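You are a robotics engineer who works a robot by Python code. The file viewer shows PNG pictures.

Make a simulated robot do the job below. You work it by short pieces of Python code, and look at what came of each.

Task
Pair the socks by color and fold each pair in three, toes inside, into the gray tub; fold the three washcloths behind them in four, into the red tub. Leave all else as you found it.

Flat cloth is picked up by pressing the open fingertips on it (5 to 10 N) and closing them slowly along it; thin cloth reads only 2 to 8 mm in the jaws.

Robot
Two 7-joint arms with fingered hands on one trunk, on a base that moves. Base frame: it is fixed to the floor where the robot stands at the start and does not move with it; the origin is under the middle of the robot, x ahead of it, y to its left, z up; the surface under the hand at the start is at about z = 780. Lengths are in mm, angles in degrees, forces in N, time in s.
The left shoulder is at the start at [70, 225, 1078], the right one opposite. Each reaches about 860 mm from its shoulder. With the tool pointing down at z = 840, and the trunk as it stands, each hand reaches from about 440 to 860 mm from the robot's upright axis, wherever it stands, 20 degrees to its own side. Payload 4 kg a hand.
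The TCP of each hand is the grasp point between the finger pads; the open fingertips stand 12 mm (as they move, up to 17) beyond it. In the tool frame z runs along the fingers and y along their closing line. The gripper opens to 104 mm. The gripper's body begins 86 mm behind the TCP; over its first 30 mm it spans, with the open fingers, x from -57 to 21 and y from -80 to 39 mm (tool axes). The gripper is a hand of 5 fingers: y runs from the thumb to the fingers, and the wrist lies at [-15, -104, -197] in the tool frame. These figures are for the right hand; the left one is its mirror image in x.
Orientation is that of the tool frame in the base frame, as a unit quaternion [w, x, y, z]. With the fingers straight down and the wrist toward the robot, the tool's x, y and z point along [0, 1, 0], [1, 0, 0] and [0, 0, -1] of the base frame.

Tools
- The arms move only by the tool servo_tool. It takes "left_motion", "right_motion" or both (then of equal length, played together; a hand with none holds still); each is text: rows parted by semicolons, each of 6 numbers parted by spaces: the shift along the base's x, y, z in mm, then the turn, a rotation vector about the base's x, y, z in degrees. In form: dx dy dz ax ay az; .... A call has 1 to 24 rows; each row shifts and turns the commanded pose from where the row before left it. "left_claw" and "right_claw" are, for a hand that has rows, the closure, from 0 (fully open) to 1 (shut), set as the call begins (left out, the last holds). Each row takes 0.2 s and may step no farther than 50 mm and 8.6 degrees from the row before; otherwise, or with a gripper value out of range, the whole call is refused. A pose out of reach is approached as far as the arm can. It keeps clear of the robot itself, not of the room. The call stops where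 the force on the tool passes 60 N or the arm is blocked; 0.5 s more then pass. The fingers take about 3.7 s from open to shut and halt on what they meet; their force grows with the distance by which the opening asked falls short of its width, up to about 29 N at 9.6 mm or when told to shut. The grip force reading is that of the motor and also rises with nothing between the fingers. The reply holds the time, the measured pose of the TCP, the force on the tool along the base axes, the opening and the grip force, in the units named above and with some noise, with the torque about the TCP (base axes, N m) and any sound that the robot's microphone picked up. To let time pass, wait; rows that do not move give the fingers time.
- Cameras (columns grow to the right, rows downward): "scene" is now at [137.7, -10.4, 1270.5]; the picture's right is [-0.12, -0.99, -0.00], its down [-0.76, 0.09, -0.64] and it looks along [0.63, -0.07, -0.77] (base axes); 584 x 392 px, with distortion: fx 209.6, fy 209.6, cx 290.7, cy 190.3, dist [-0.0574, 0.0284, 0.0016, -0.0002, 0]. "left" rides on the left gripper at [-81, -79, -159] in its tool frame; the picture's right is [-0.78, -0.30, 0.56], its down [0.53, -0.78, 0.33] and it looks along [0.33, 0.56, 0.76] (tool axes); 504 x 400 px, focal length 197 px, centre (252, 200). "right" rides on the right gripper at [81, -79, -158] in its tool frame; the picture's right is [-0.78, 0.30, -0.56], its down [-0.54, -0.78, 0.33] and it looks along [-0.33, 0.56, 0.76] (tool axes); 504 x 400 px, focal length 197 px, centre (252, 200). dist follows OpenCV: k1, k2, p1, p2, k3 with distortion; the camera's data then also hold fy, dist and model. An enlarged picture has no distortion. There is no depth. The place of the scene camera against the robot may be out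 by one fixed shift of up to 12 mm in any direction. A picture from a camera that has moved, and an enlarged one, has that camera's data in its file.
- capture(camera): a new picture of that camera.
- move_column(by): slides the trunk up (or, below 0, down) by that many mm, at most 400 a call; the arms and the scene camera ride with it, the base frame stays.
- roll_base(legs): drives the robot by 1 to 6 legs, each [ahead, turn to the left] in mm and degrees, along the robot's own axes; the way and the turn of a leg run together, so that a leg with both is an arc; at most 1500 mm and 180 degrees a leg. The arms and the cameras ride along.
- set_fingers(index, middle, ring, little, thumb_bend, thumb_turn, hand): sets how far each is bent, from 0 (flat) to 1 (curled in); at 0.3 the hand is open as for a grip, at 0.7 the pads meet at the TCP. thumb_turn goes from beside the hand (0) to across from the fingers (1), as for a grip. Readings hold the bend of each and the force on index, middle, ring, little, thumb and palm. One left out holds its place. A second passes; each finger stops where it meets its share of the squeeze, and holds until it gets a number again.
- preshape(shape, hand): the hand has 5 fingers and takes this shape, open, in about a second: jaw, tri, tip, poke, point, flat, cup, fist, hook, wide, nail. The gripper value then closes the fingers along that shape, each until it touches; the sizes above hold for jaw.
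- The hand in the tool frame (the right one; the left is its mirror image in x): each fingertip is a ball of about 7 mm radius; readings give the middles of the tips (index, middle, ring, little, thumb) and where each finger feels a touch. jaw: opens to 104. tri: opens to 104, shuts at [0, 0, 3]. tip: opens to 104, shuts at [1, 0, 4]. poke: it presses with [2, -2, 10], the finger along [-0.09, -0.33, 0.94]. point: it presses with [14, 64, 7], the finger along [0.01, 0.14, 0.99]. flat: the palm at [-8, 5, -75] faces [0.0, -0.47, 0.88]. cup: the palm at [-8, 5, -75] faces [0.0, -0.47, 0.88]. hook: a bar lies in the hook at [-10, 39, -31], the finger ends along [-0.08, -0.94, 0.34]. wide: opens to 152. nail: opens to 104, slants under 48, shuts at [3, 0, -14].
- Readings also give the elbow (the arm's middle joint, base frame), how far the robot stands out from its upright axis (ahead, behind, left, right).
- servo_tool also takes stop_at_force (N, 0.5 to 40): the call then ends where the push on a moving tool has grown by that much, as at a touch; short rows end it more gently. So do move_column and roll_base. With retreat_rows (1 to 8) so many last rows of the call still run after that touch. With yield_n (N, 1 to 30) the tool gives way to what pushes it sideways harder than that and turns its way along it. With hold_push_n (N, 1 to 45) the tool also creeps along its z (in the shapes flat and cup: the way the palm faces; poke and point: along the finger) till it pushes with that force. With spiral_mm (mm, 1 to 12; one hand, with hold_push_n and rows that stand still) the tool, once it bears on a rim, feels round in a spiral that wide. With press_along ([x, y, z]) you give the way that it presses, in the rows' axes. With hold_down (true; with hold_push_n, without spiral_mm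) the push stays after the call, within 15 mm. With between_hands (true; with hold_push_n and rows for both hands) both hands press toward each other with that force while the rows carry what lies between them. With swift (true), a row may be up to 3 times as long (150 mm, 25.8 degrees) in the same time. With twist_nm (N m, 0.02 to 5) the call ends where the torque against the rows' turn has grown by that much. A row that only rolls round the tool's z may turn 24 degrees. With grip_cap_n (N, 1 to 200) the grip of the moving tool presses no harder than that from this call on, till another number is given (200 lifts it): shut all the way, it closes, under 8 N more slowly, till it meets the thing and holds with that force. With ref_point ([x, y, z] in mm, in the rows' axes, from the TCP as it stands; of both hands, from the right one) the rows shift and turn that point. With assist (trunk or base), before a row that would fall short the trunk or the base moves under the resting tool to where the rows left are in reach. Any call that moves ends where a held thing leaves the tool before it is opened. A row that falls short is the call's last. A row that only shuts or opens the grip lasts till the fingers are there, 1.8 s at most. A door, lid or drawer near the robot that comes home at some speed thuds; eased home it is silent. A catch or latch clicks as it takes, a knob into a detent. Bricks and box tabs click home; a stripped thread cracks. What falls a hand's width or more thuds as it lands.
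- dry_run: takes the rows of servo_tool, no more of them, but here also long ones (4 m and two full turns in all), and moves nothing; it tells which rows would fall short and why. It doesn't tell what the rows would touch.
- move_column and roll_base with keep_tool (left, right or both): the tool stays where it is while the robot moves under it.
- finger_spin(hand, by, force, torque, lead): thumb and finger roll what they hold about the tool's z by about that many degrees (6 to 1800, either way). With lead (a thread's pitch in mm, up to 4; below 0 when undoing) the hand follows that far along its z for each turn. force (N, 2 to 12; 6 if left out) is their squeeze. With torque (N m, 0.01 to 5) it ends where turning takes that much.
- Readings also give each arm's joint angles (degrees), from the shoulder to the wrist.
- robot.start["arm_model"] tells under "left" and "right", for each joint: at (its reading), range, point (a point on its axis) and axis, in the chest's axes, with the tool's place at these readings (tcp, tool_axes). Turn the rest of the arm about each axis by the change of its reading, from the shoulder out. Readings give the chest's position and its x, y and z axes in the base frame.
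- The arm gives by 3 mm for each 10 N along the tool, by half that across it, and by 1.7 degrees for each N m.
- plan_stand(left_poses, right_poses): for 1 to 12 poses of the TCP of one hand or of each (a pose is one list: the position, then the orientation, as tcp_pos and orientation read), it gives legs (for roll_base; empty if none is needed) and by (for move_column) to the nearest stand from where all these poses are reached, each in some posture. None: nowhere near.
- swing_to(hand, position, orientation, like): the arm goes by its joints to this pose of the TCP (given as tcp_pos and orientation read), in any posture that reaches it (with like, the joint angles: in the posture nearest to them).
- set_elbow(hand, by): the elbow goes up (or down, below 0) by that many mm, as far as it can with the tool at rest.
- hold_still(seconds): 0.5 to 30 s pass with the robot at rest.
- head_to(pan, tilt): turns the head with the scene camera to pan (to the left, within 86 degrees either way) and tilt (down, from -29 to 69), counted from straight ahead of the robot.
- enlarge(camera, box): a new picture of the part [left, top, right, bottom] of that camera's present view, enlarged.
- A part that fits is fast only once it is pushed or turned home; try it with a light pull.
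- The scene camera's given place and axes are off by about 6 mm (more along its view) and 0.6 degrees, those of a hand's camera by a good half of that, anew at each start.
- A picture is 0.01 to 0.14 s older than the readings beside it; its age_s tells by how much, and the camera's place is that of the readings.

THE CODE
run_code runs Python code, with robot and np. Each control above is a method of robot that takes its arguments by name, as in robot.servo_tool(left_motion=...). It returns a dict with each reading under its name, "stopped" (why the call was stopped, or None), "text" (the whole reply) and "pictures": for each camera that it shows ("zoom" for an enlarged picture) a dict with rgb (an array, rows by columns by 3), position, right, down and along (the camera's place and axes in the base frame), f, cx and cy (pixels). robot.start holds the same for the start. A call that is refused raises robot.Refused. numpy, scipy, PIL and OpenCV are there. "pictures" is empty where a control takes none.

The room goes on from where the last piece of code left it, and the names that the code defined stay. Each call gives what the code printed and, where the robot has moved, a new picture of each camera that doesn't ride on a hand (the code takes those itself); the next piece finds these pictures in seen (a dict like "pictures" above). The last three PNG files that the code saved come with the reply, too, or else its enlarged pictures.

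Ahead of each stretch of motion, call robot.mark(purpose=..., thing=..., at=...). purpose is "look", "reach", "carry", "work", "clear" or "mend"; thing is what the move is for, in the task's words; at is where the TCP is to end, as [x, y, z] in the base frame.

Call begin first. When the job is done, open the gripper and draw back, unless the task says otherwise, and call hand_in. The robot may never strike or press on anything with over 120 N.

Request:
begin()

```text
The code runs in /workdir/runs/start0.
clock: 0.0
left_tcp_pos: [590.2, 20.3, 1011.8]
left_orientation: [-0.001, 0.707, 0.708, -0.001]
left_ft_force: [0.0, 0.0, 0.0]
left_wrist_torque: [0.0, 0.0, 0.0]
left_grip_width: 103.7
left_grip_force: 0.2
left_shape: jaw
left_bend: [0.3, 0.3, 0.3, 0.3, 0.3, 0.97]
left_finger forces: [0.1, 0.0, 0.1, 0.0, 0.0, 0.1]
left_fingertips: [[-6.0, 58.5, 3.3], [11.1, 59.1, 4.5], [27.4, 59.4, -0.3], [42.2, 57.6, -19.1], [-0.1, -58.6, 2.3]]
left_joint angles: [93.0, 18.1, -70.6, 91.5, 57.8, -97.2, 65.8]
left_elbow: [389.0, 310.0, 1101.0]
right_tcp_pos: [412.7, -366.4, 972.9]
right_orientation: [0.0, 0.708, 0.706, 0.0]
right_ft_force: [0.0, 0.0, 0.0]
right_wrist_torque: [0.0, 0.0, 0.0]
right_grip_width: 103.7
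right_grip_force: 0.0
right_shape: jaw
right_bend: [0.3, 0.3, 0.3, 0.3, 0.3, 0.97]
right_finger forces: [0.0, 0.1, 0.0, 0.0, 0.0, 0.1]
right_fingertips: [[5.6, 57.9, 3.3], [-10.8, 59.5, 4.0], [-28.4, 59.0, -0.6], [-43.5, 56.3, -18.6], [0.2, -58.9, 1.8]]
right_joint angles: [16.3, 126.1, -16.3, 131.6, 94.1, -39.0, 41.3]
right_elbow: [35.0, -495.0, 1265.0]
trunk travel left (down, up): [-573.0, 367.0]
robot x, y, heading: [3.3, -3.2, 0.1]
stands out: [670.0, 270.0, 380.0, 580.0]
chest position: [0.2, -0.1, 1077.6]
chest axes: [[1.0, 0.0, -0.0001], [0.0, 1.0, 0.0001], [0.0001, -0.0001, 1.0]]
head pan, tilt: [-6.7, 50.3]
at 0 s; pictures: scene
```

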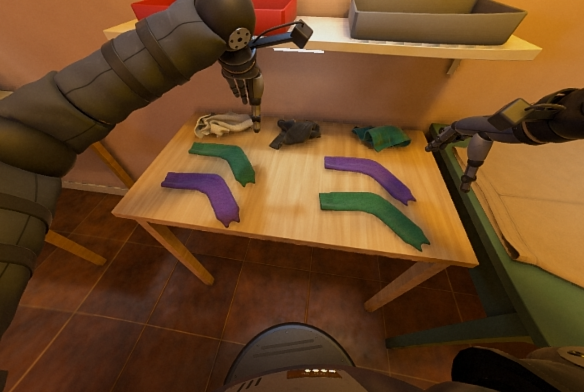

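```python
import numpy as np, cv2, json
from PIL import Image
print(robot.start.keys())
print(robot.start['arm_model'])
p=robot.start['pictures']['scene']
print({k:v for k,v in p.items() if k!='rgb'})
r=robot.capture(camera='scene')
im=r['pictures']['scene']['rgb']
Image.fromarray(im).resize((1752,1176),Image.LANCZOS).save('s0.png')
for c in ['left','right']:
    r=robot.capture(camera=c); Image.fromarray(r['pictures'][c]['rgb']).resize((1008,800),Image.LANCZOS).save(c+'.png')
    print({k:v for k,v in r['pictures'][c].items() if k!='rgb'})
```

```text
dict_keys(['stopped', 'text', 'clock', 'left_tcp_pos', 'left_orientation', 'left_ft_force', 'left_wrist_torque', 'left_grip_width', 'left_grip_force', 'left_shape', 'left_bend', 'left_finger forces', 'left_fingertips', 'left_joint angles', 'left_elbow', 'right_tcp_pos', 'right_orientation', 'right_ft_force', 'right_wrist_torque', 'right_grip_width', 'right_grip_force', 'right_shape', 'right_bend', 'right_finger forces', 'right_fingertips', 'right_joint angles', 'right_elbow', 'trunk travel left (down, up)', 'robot x, y, heading', 'stands out', 'chest position', 'chest axes', 'head pan, tilt', 'pictures', 'arm_model'])
{'left': {'at': [93.0, 18.12, -70.6, 91.46, 57.85, -97.24, 65.76], 'range': [[-66.0, 170.0], [-23.0, 147.0], [-147.0, 147.0], [2.0, 144.0], [-164.0, 164.0], [-115.0, 115.0], [-172.0, 172.0]], 'point': [[69.8, 155.1, 0.1], [69.8, 225.1, 0.0], [163.8, 255.9, 5.0], [388.6, 309.9, 23.4], [432.6, 225.9, 58.9], [485.6, 35.4, 131.8], [518.6, 35.4, 87.8]], 'axis': [[0.0, -1.0, 0.0001], [-0.0525, 0.0001, 0.9986], [-0.9491, -0.311, -0.0498], [0.1527, -0.3157, -0.9365], [-0.2513, 0.9041, -0.3458], [-0.728, -0.4119, -0.5481], [-0.6012, -0.0008, 0.7991]], 'slides': [False, False, False, False, False, False, False], 'tcp':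 [589.9, 20.5, -65.5], 'tool_axes': [[-0.0017, 1.0, -0.0003], [1.0, 0.0017, -0.0008], [-0.0008, -0.0003, -1.0]]}, 'right': {'at': [16.33, 126.1, -16.26, 131.63, 94.08, -38.98, 41.29], 'range': [[-66.0, 170.0], [-23.0, 147.0], [-147.0, 147.0], [2.0, 144.0], [-164.0, 164.0], [-115.0, 115.0], [-172.0, 172.0]], 'point': [[69.8, -154.9, 0.1], [69.8, -224.9, 0.1], [53.4, -304.8, 56.1], [34.9, -494.8, 187.8], [129.4, -468.0, 163.6], [307.8, -380.9, 92.8], [340.9, -381.0, 48.9]], 'axis': [[0.0, -1.0, 0.0001], [-0.9596, 0.0, -0.2813], [-0.1657, -0.8079, 0.5655], [0.0505, 0.5658, 0.823], [0.8462, 0.4135, -0.3361], [0.5255, -0.7519, 0.3982], [0.6024, -0.0017, -0.7982]], 'slides': [False, False, False, False, False, False, False], 'tcp': [412.4, -366.2, -104.4], 'tool_axes': [[0.0016, 1.0, -0.0009], [1.0, -0.0016, 0.0007], [0.0007, -0.0009, -1.0]]}}
{'position': array([ 137.7,  -10.4, 1270.5]), 'right': array([-1.167e-01, -9.932e-01, -1.000e-04]), 'down': array([-0.7639,  0.0898, -0.6391]), 'along': array([ 0.6347, -0.0745, -0.7691]), 'f': 209.6, 'cx': 290.7, 'cy': 190.3, 'fy': 209.6, 'dist': array([-0.0574,  0.0284,  0.0016, -0.0002,  0.    ]), 'model': 'radial', 'age_s': 0.035}
{'position': array([ 511.6,  -60.4, 1170.5]), 'right': array([-0.2968, -0.7767, -0.5556]), 'down': array([-0.778 ,  0.534 , -0.3308]), 'along': array([ 0.5538,  0.3341, -0.7627]), 'f': 197.0, 'cx': 252.0, 'cy': 200.0, 'age_s': 0.031}
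{'position': array([ 335. , -284.5, 1132.2]), 'right': array([ 0.2947, -0.7762,  0.5574]), 'down': array([-0.7784, -0.5333, -0.3311]), 'along': array([ 0.5543, -0.3364, -0.7614]), 'f': 197.0, 'cx': 252.0, 'cy': 200.0, 'age_s': 0.053}
at 0 s; pictures: s0.png, left.png, right.png
```

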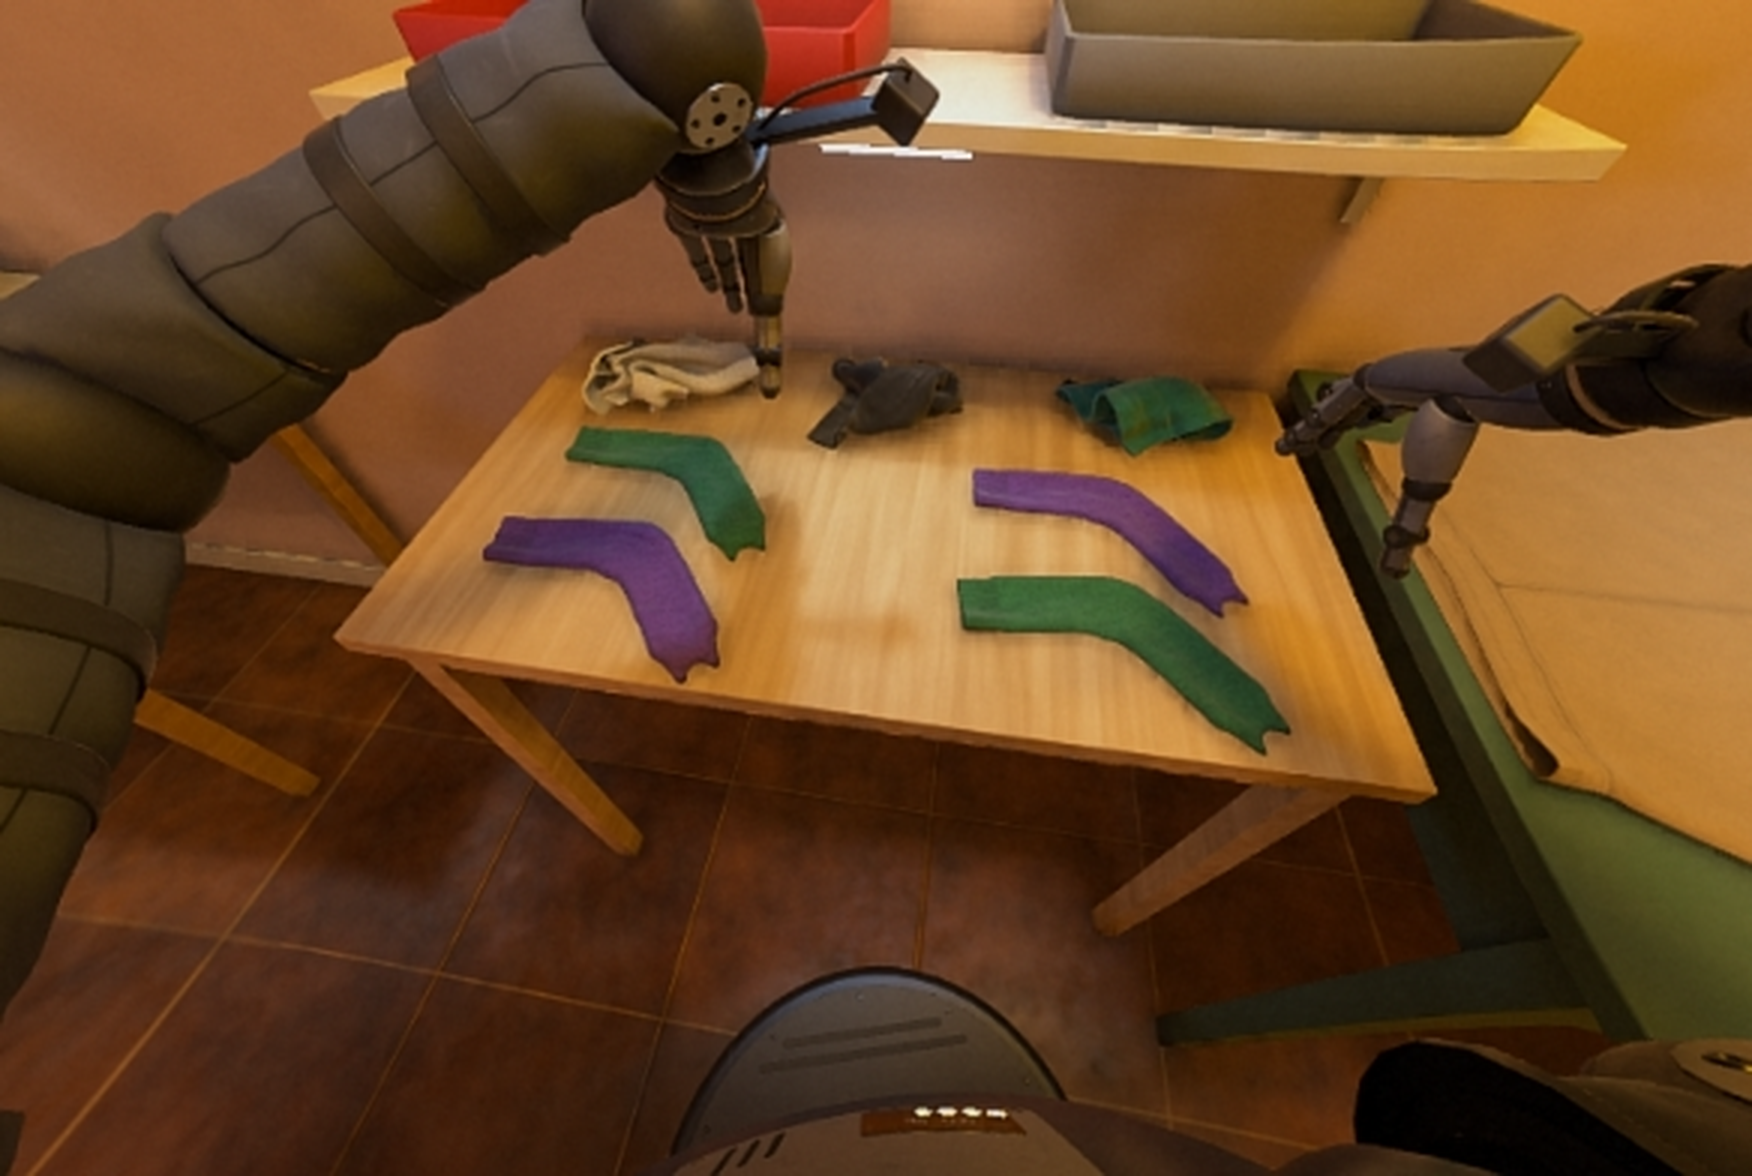

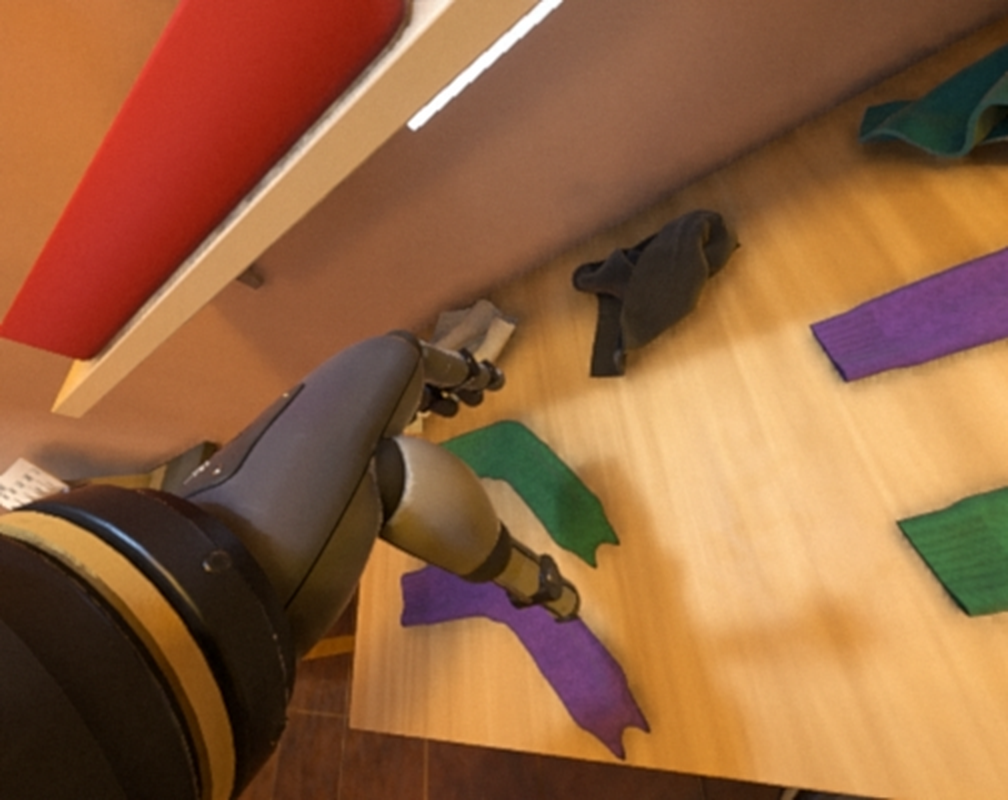

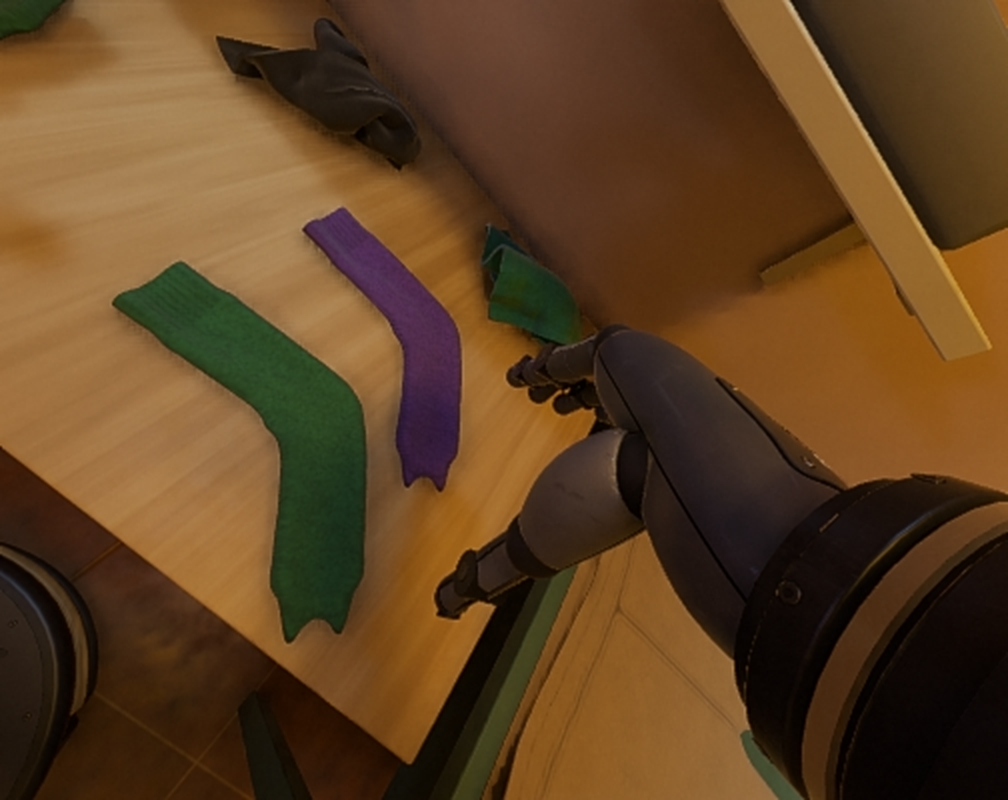

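```python
from PIL import ImageDraw
from scipy.spatial.transform import Rotation as R
def proj(p,P):
    P=np.asarray(P,float); d=P-p['position']
    x=d@p['right']; y=d@p['down']; z=d@p['along']
    z=np.where(z<1,np.nan,z)
    x=x/z; y=y/z
    if 'dist' in p and p['dist'] is not None:
        k1,k2,p1,p2,k3=p['dist']; r2=x*x+y*y
        f=1+k1*r2+k2*r2*r2+k3*r2**3
        x,y=x*f+2*p1*x*y+p2*(r2+2*x*x), y*f+p1*(r2+2*y*y)+2*p2*x*y
    return np.stack([p['cx']+p['f']*x,p['cy']+p.get('fy',p['f'])*y],-1)
def ray(p,u,v):
    x=(u-p['cx'])/p['f']; y=(v-p['cy'])/p.get('fy',p['f'])
    if 'dist' in p and p['dist'] is not None:
        K=np.array([[p['f'],0,p['cx']],[0,p['fy'],p['cy']],[0,0,1]])
        x,y=cv2.undistortPointsIter(np.array([[[u,v]]],float),K,np.array(p['dist']),None,None,(3,50,1e-9))[0,0]
    d=p['along']+x*p['right']+y*p['down']; return d/np.linalg.norm(d)
def hit(p,u,v,z=780):
    d=ray(p,u,v); t=(z-p['position'][2])/d[2]; return p['position']+t*d
def tri(obs):
    A=np.zeros((3,3)); b=np.zeros(3)
    for p,u,v in obs:
        d=ray(p,u,v); M=np.eye(3)-np.outer(d,d); A+=M; b+=M@p['position']
    X=np.linalg.solve(A,b)
    return X,[np.round(proj(p,X)-[u,v],1) for p,u,v in obs]
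def ortho(p,x0=280,x1=900,y0=-500,y1=520,z=780,s=1.5,grid=50,name=None,gain=1.0):
    H=int((x1-x0)*s); W=int((y1-y0)*s)
    xs=x1-(np.arange(H))/s; ys=y1-(np.arange(W))/s
    X,Y=np.meshgrid(xs,ys,indexing='ij')
    uv=proj(p,np.stack([X,Y,np.full_like(X,z)],-1)).astype(np.float32)
    uv=np.nan_to_num(uv,nan=-100)
    o=cv2.remap(p['rgb'],uv[...,0],uv[...,1],cv2.INTER_CUBIC)
    if gain!=1: o=(255*(o/255.)**(1/gain)).astype(np.uint8)
    im=Image.fromarray(o)
    if grid:
        d=ImageDraw.Draw(im,'RGBA')
        for x in range(int(np.ceil(x0/grid)*grid),int(x1)+1,grid):
            d.line([(0,(x1-x)*s),(W,(x1-x)*s)],fill=(255,255,255,70)); d.text((2,(x1-x)*s),str(x),fill=(255,255,0,255))
        for y in range(int(np.ceil(y0/grid)*grid),int(y1)+1,grid):
            d.line([((y1-y)*s,0),((y1-y)*s,H)],fill=(255,255,255,70)); d.text(((y1-y)*s+2,2),str(y),fill=(255,255,0,255))
    if name: im.save(name)
    return im
def cap(c): return robot.capture(camera=c)['pictures'][c]
def zoom(c,box): return robot.enlarge(camera=c,box=list(box))['pictures']['zoom']
S0=cap('scene'); L0=cap('left'); R0=cap('right')
Z0=zoom('scene',[100,90,490,280]); print(Z0['rgb'].shape,{k:v for k,v in Z0.items() if k!='rgb'})
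ortho(Z0,name='a.png'); ortho(L0,name='b.png'); ortho(R0,name='c.png')
```

```text
(391, 584, 3) {'position': array([ 137.7,  -10.4, 1270.5]), 'right': array([-1.167e-01, -9.932e-01, -1.000e-04]), 'down': array([-0.7639,  0.0898, -0.6391]), 'along': array([ 0.6347, -0.0745, -0.7691]), 'f': 304.4, 'cx': 285.4, 'cy': 204.3, 'age_s': 0.035}
at 0 s; pictures: a.png, b.png, c.png
```

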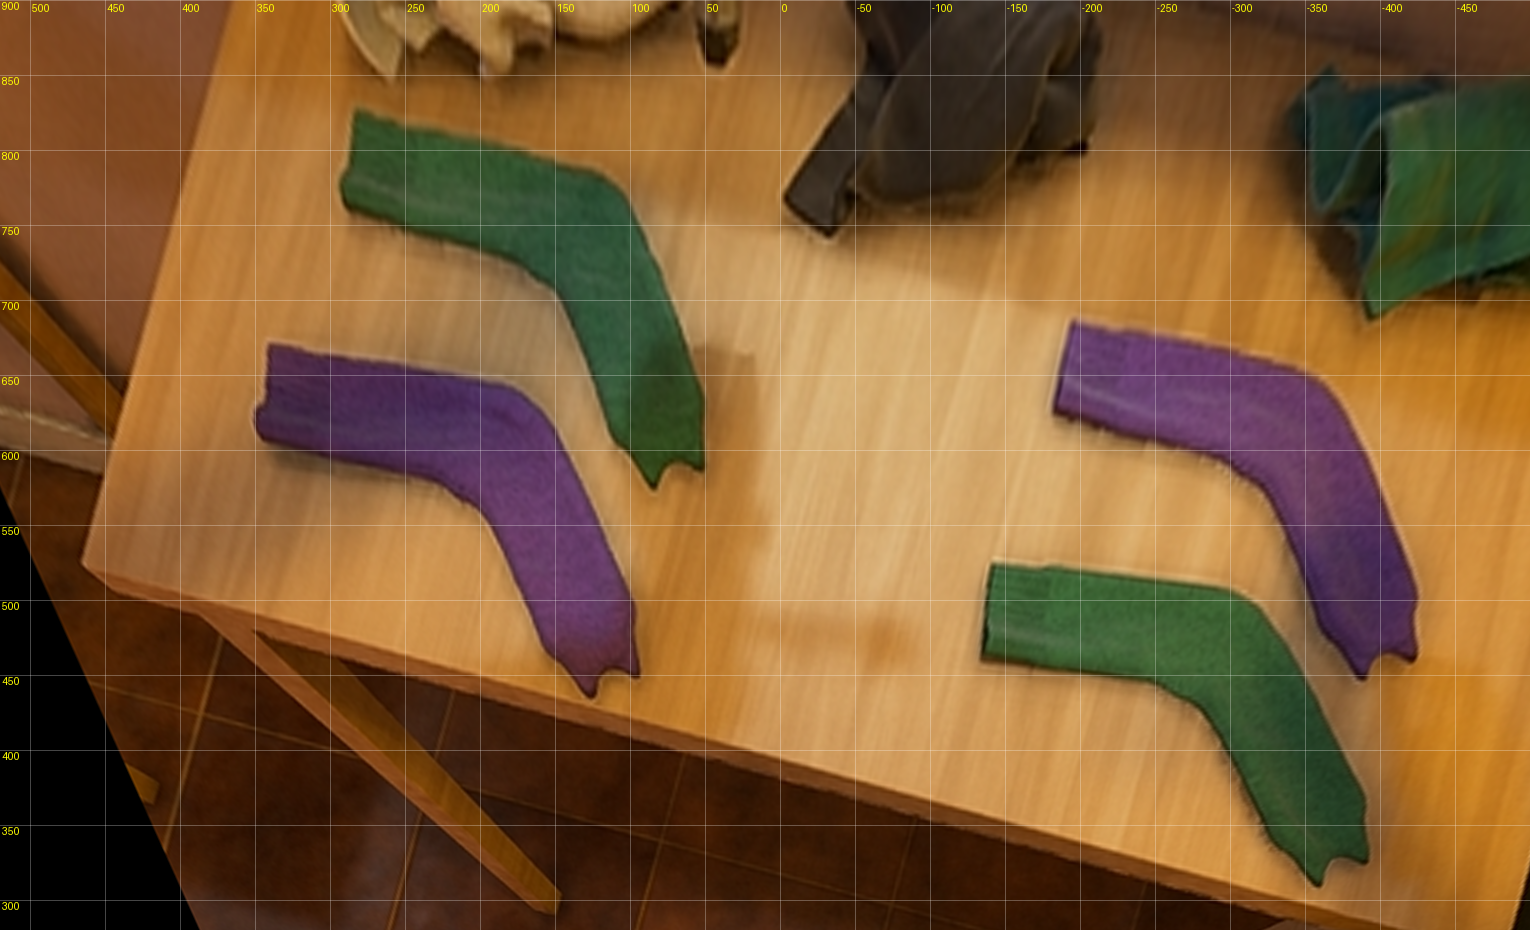

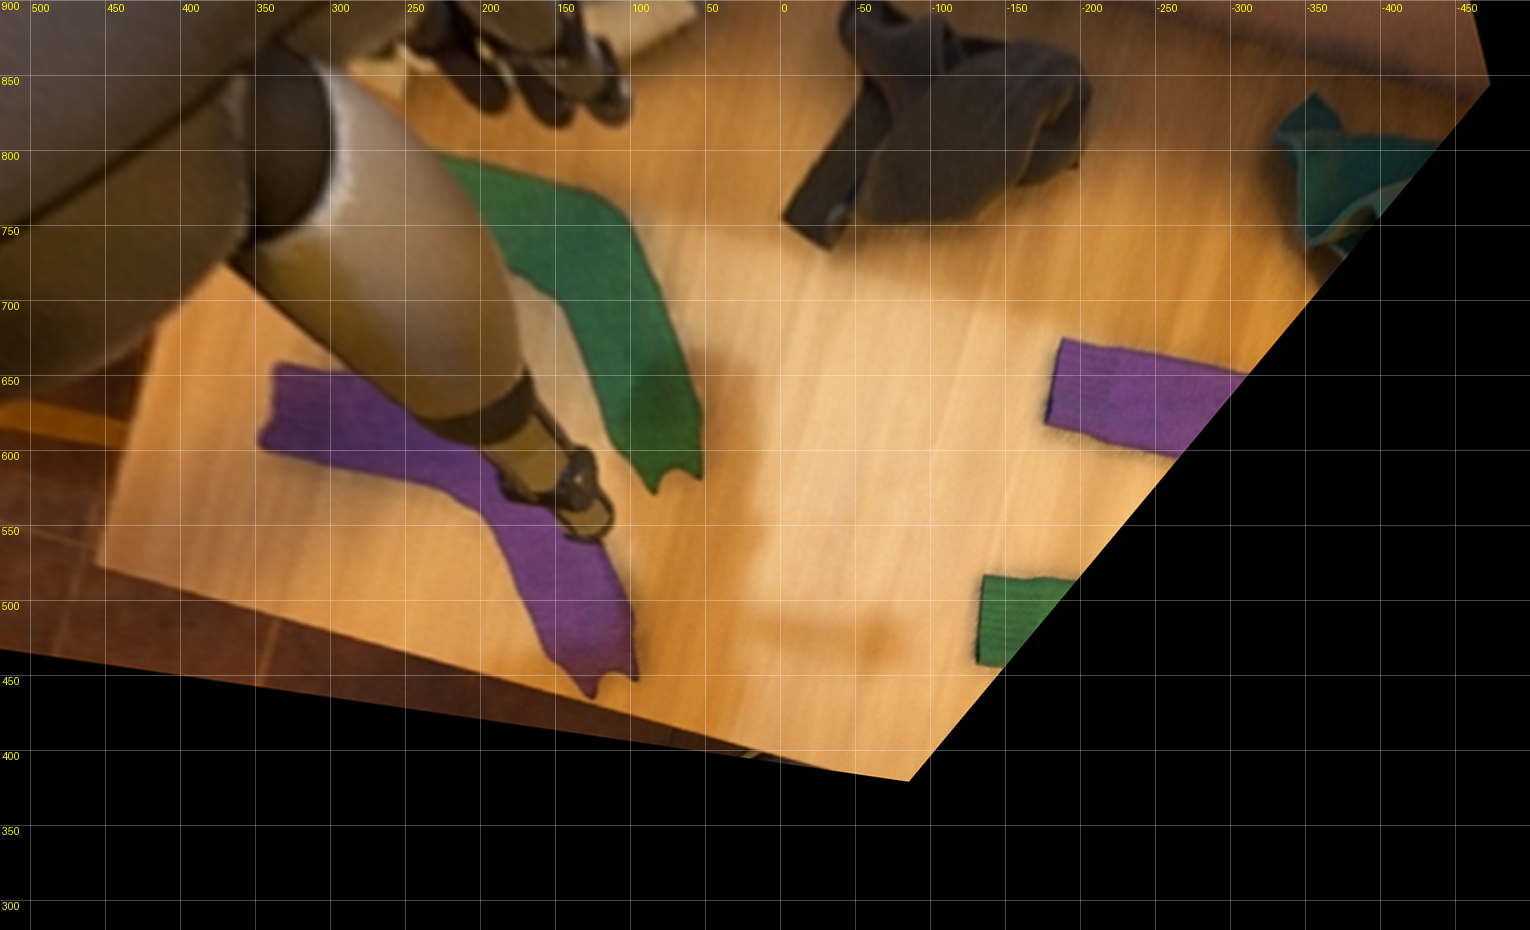

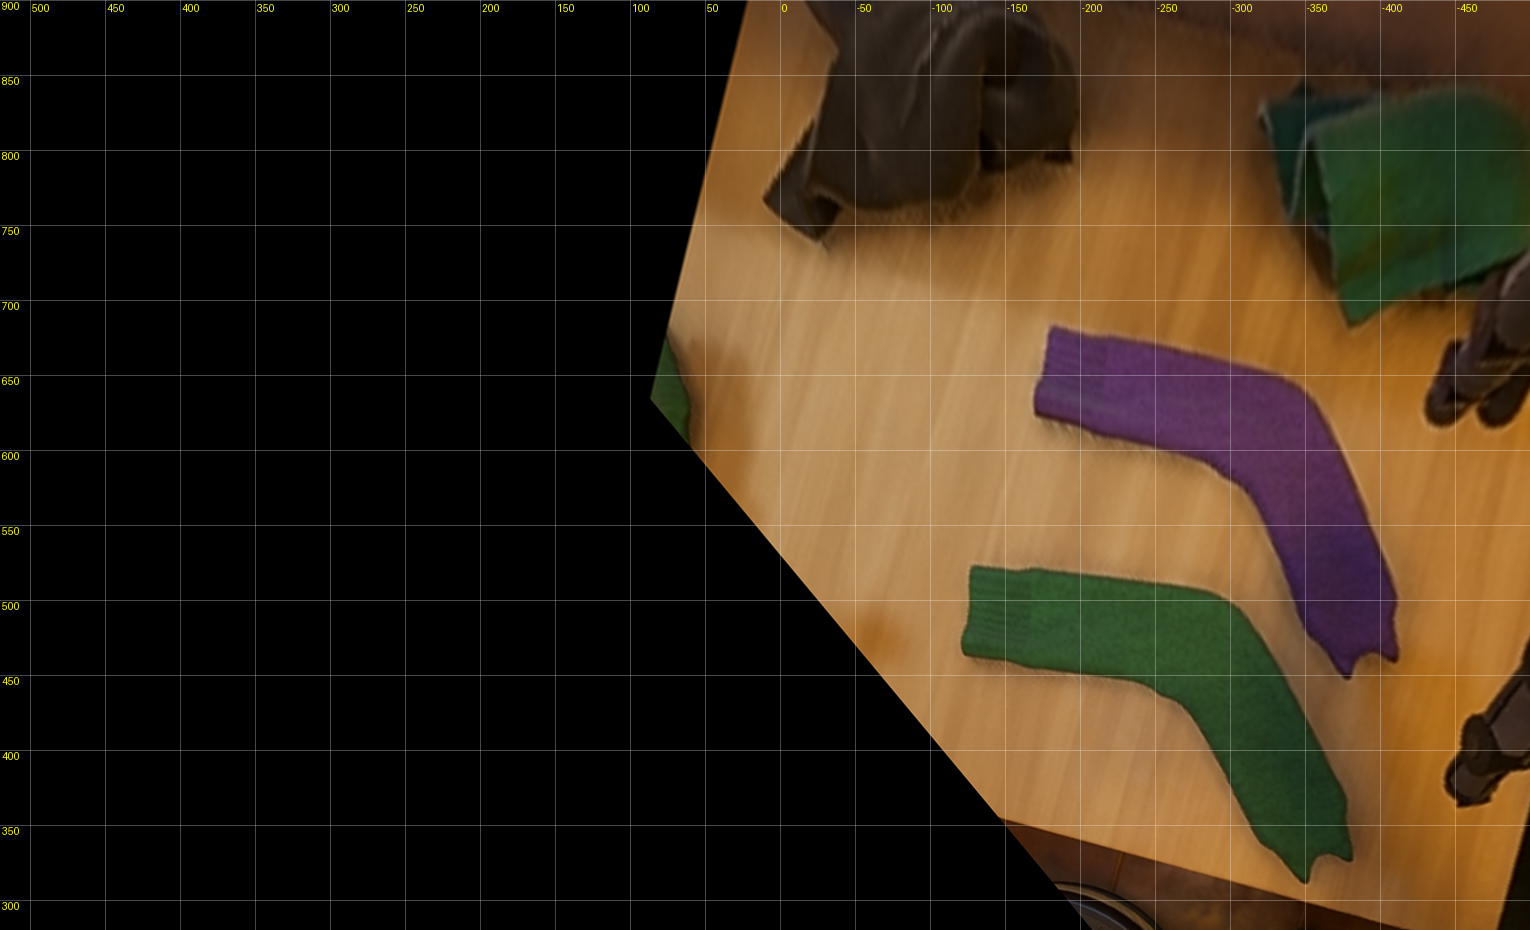

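```python
Za=zoom('scene',[180,95,280,160]); Zb=zoom('scene',[250,95,350,160]); Zc=zoom('scene',[335,100,435,165])
def sv(p,n,k=2,gain=1.0):
    o=p['rgb']
    if gain!=1: o=(255*(o/255.)**(1/gain)).astype(np.uint8)
    im=Image.fromarray(o); im=im.resize((int(im.width*k),int(im.height*k)),Image.LANCZOS); im.save(n); return im
sv(Za,'a.png');sv(Zb,'b.png',gain=1.5);sv(Zc,'c.png',gain=1.3)
```

```text
at 0 s; pictures: a.png, b.png, c.png
```

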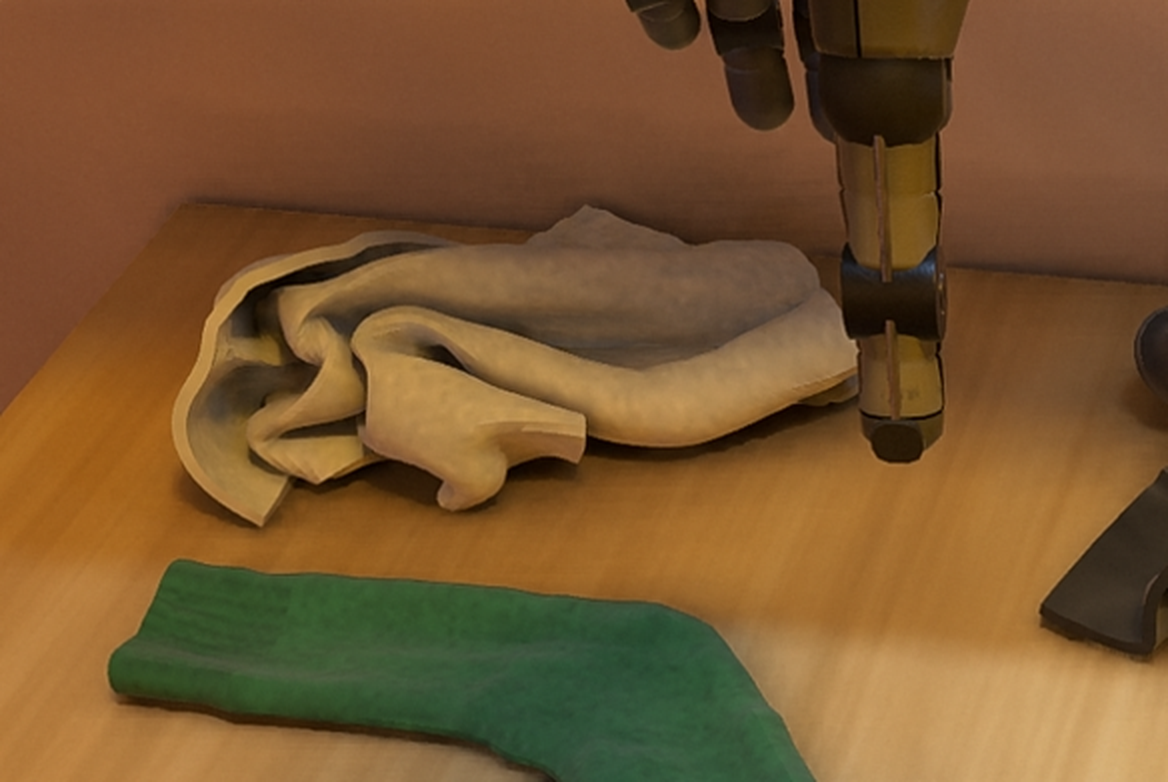

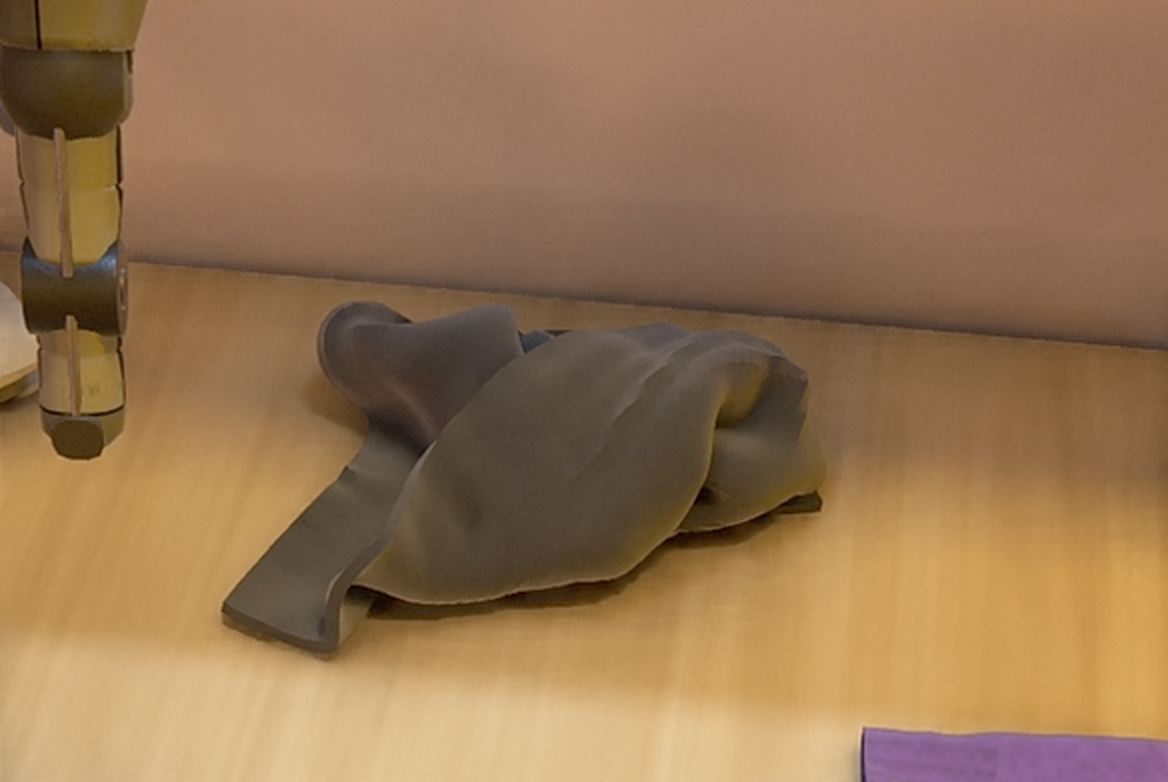

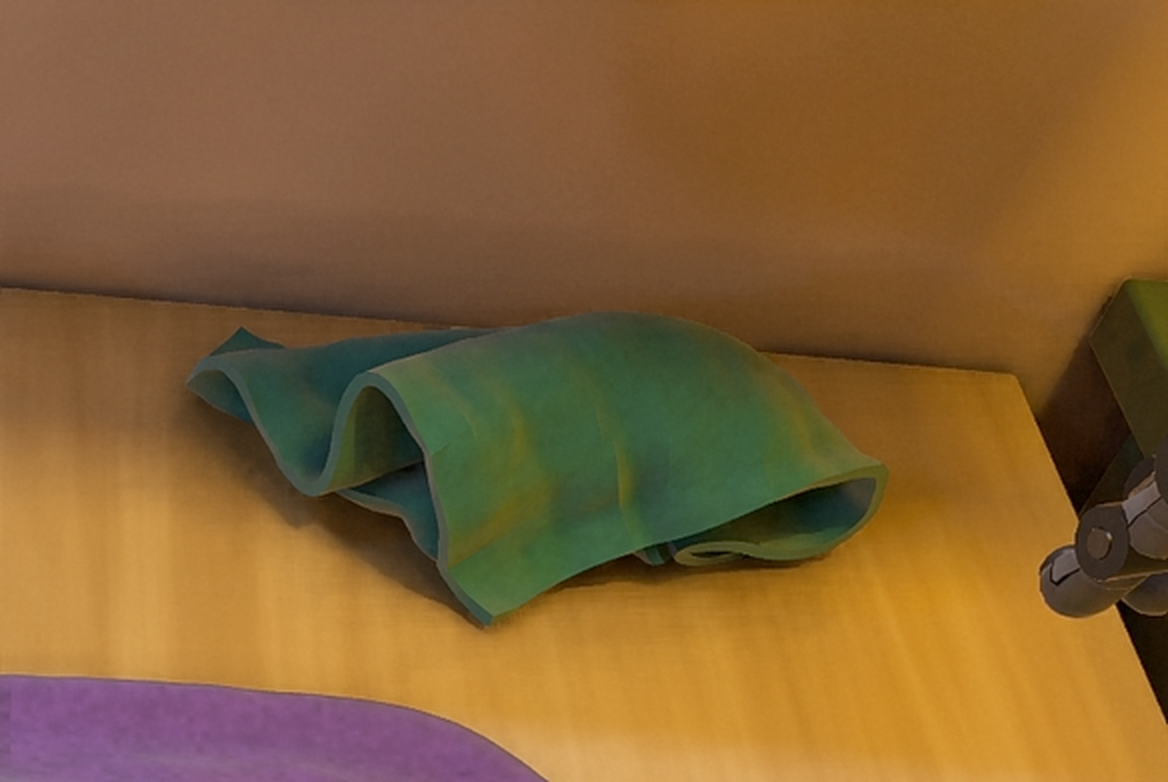

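```python
def T(*o):
    X,e=tri(o); print(X.round(0),e); return X
def s3(u,v): return (S0,(u+.5)/3-.5,(v+.5)/3-.5)
def l2(u,v): return (L0,(u+.5)/2-.5,(v+.5)/2-.5)
def r2(u,v): return (R0,(u+.5)/2-.5,(v+.5)/2-.5)
a=T(s3(1625,148),r2(990,348)); b=T(s3(1598,180),r2(948,360)); c=T(s3(310,92),l2(52,410))
print('table corners'); fl=T(s3(334,636),l2(350,727)); fr=T(s3(1437,792),r2(412,765))
print('sock pts'); T(s3(958,580),l2(897,521),r2(181,261)); T(s3(973,470),l2(811,326),r2(343,207)); T(s3(1262,754),r2(289,643));T(s3(682,683),l2(624,759))
for u,v in [(334,636),(1437,792),(588,333),(1268,392)]:
    print(hit(*s3(u,v)).round())
Zd=zoom('scene',[330,0,560,90]); Ze=zoom('scene',[90,0,340,90]); sv(Zd,'a.png'); sv(Ze,'b.png')
```

```text
[ 579. -583. 1126.] [array([-3.4,  0.4]), array([3.1, 2.8])]
[ 577. -582. 1108.] [array([-3.5,  0.4]), array([3.3, 2.8])]
[ 828.  385. 1128.] [array([1.2, 2.7]), array([-3.7, -1.5])]
table corners
[525. 465. 776.] [array([1. , 0.6]), array([-1.3,  0. ])]
[ 264. -478.  780.] [array([-1.9, -0.5]), array([1.1, 2.5])]
sock pts
[ 515. -135.  792.] [array([-1.1, -0.6]), array([2. , 0.6]), array([1. , 1.4])]
[ 667. -185.  795.] [array([-0.6,  0. ]), array([ 1.2, -0.6]), array([0.1, 0.2])]
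[ 310. -352.  784.] [array([-0.9, -0.5]), array([0.3, 1.7])]
[434. 125. 780.] [array([0.2, 0.1]), array([-0.4, -0. ])]
[524. 465. 780.]
[ 262. -482.  780.]
[1064.  318.  780.]
[ 799. -634.  780.]
at 0 s; pictures: a.png, b.png
```

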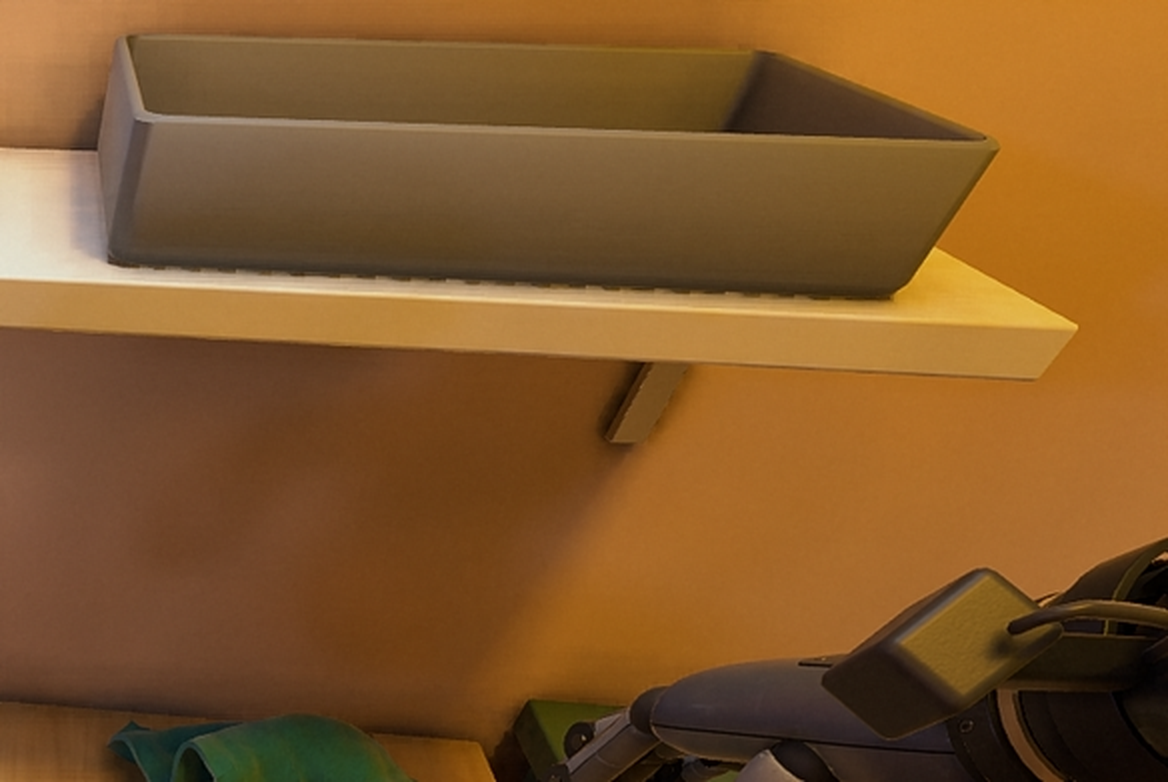

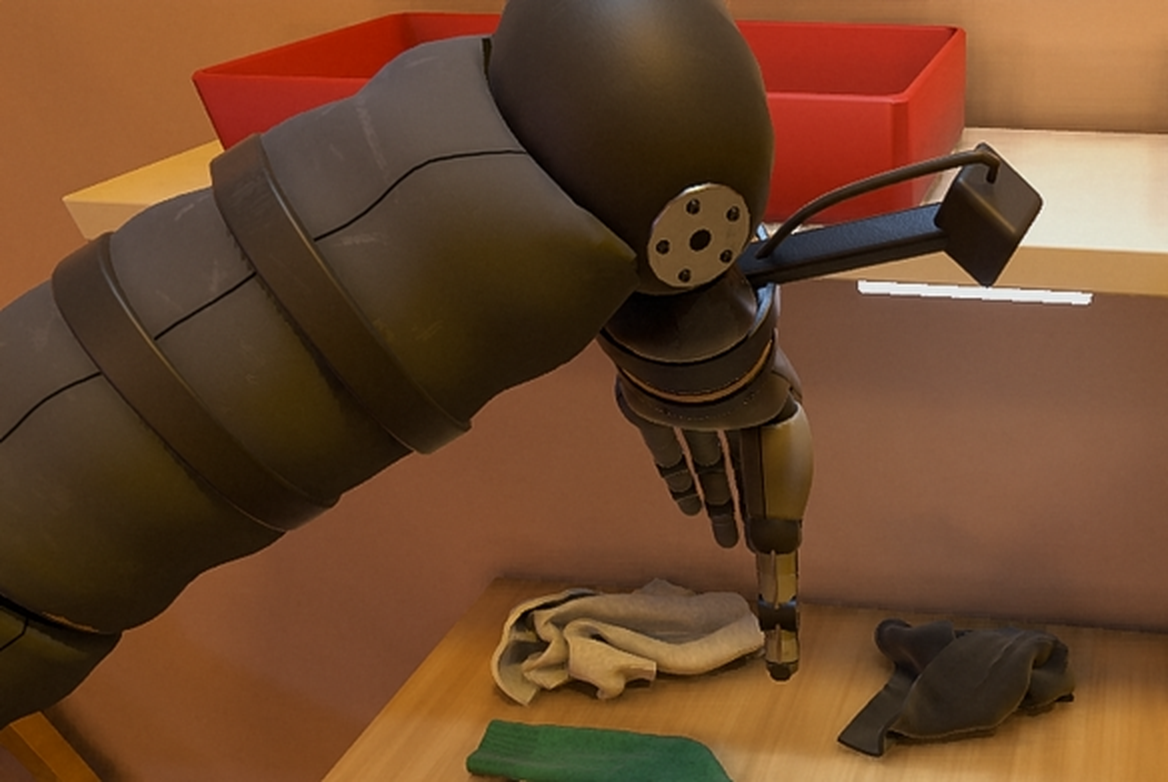

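```python
TH=np.radians(-15.45); U=np.array([np.cos(TH),np.sin(TH),0]); V=np.array([-np.sin(TH),np.cos(TH),0]); W=np.array([0,0,1.])
MT=np.stack([U,V,W],1)
def tb(P): return np.asarray(P,float)@MT      # base -> table
def bt(P): return np.asarray(P,float)@MT.T    # table -> base
def tcam(p):
    q=dict(p)
    for k in ['position','right','down','along']: q[k]=tb(p[k])
    return q
for P in [(524,465,780),(262,-482,780),(1064,318,780),(799,-634,780),(579,-583,1126),(828,385,1128)]: print(tb(P).round())
def hitu(p,u,v,uu):
    d=ray(p,u,v); t=(uu-p['position'][0])/d[0]; return p['position']+t*d
Zdt=tcam(Zd); Zet=tcam(Ze)
print('shelf',hit(Zdt,1078/2,326/2,1127).round(),hit(Zdt,0,280/2,1127).round(),hit(Zdt,0,148/2,1127).round(),hit(Zet,63/2,197/2,1127).round())
bl=hit(Zdt,112/2,265/2,1127); br=hit(Zdt,892/2,297/2,1127); print('gray bottom',bl.round(),br.round())
tl=hitu(Zdt,140/2,115/2,bl[0]); tr=hitu(Zdt,998/2,145/2,br[0]); print(tl.round(),tr.round())
print(hit(Zdt,122/2,36/2,tl[2]).round(),hit(Zdt,765/2,50/2,tr[2]).round())
for u,v in [(193,74),(905,96),(962,28),(400,14)]: print('red',hit(Zet,u/2,v/2,tl[2]).round())
for u,v in [(780,220),(915,215),(955,165)]: print('red b',hit(Zet,u/2,v/2,1127).round())
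Zf=zoom('scene',[150,130,270,235]); Zg=zoom('scene',[305,145,440,260]); sv(Zf,'a.png'); sv(Zg,'b.png')
Zh=zoom('right',[40,110,140,190]); sv(Zh,'c.png',gain=1.5)
```

```text
[381. 588. 780.]
[ 381. -395.  780.]
[941. 590. 780.]
[ 939. -398.  780.]
[ 713. -408. 1126.]
[ 696.  592. 1128.]
shelf [ 713. -414. 1127.] [ 708.   24. 1127.] [ 973.   32. 1127.] [ 720.  616. 1127.]
gray bottom [ 739.  -26. 1127.] [ 742. -357. 1127.]
[ 739.  -26. 1179.] [ 742. -359. 1178.]
[ 954.  -28. 1179.] [ 973. -365. 1178.]
red [ 733.  510. 1179.]
red [ 732.  134. 1179.]
red [ 948.  136. 1179.]
red [ 951.  514. 1179.]
red b [ 737.  204. 1127.]
red b [ 758.  134. 1127.]
red b [ 870.  128. 1127.]
at 0 s; pictures: a.png, b.png, c.png
```

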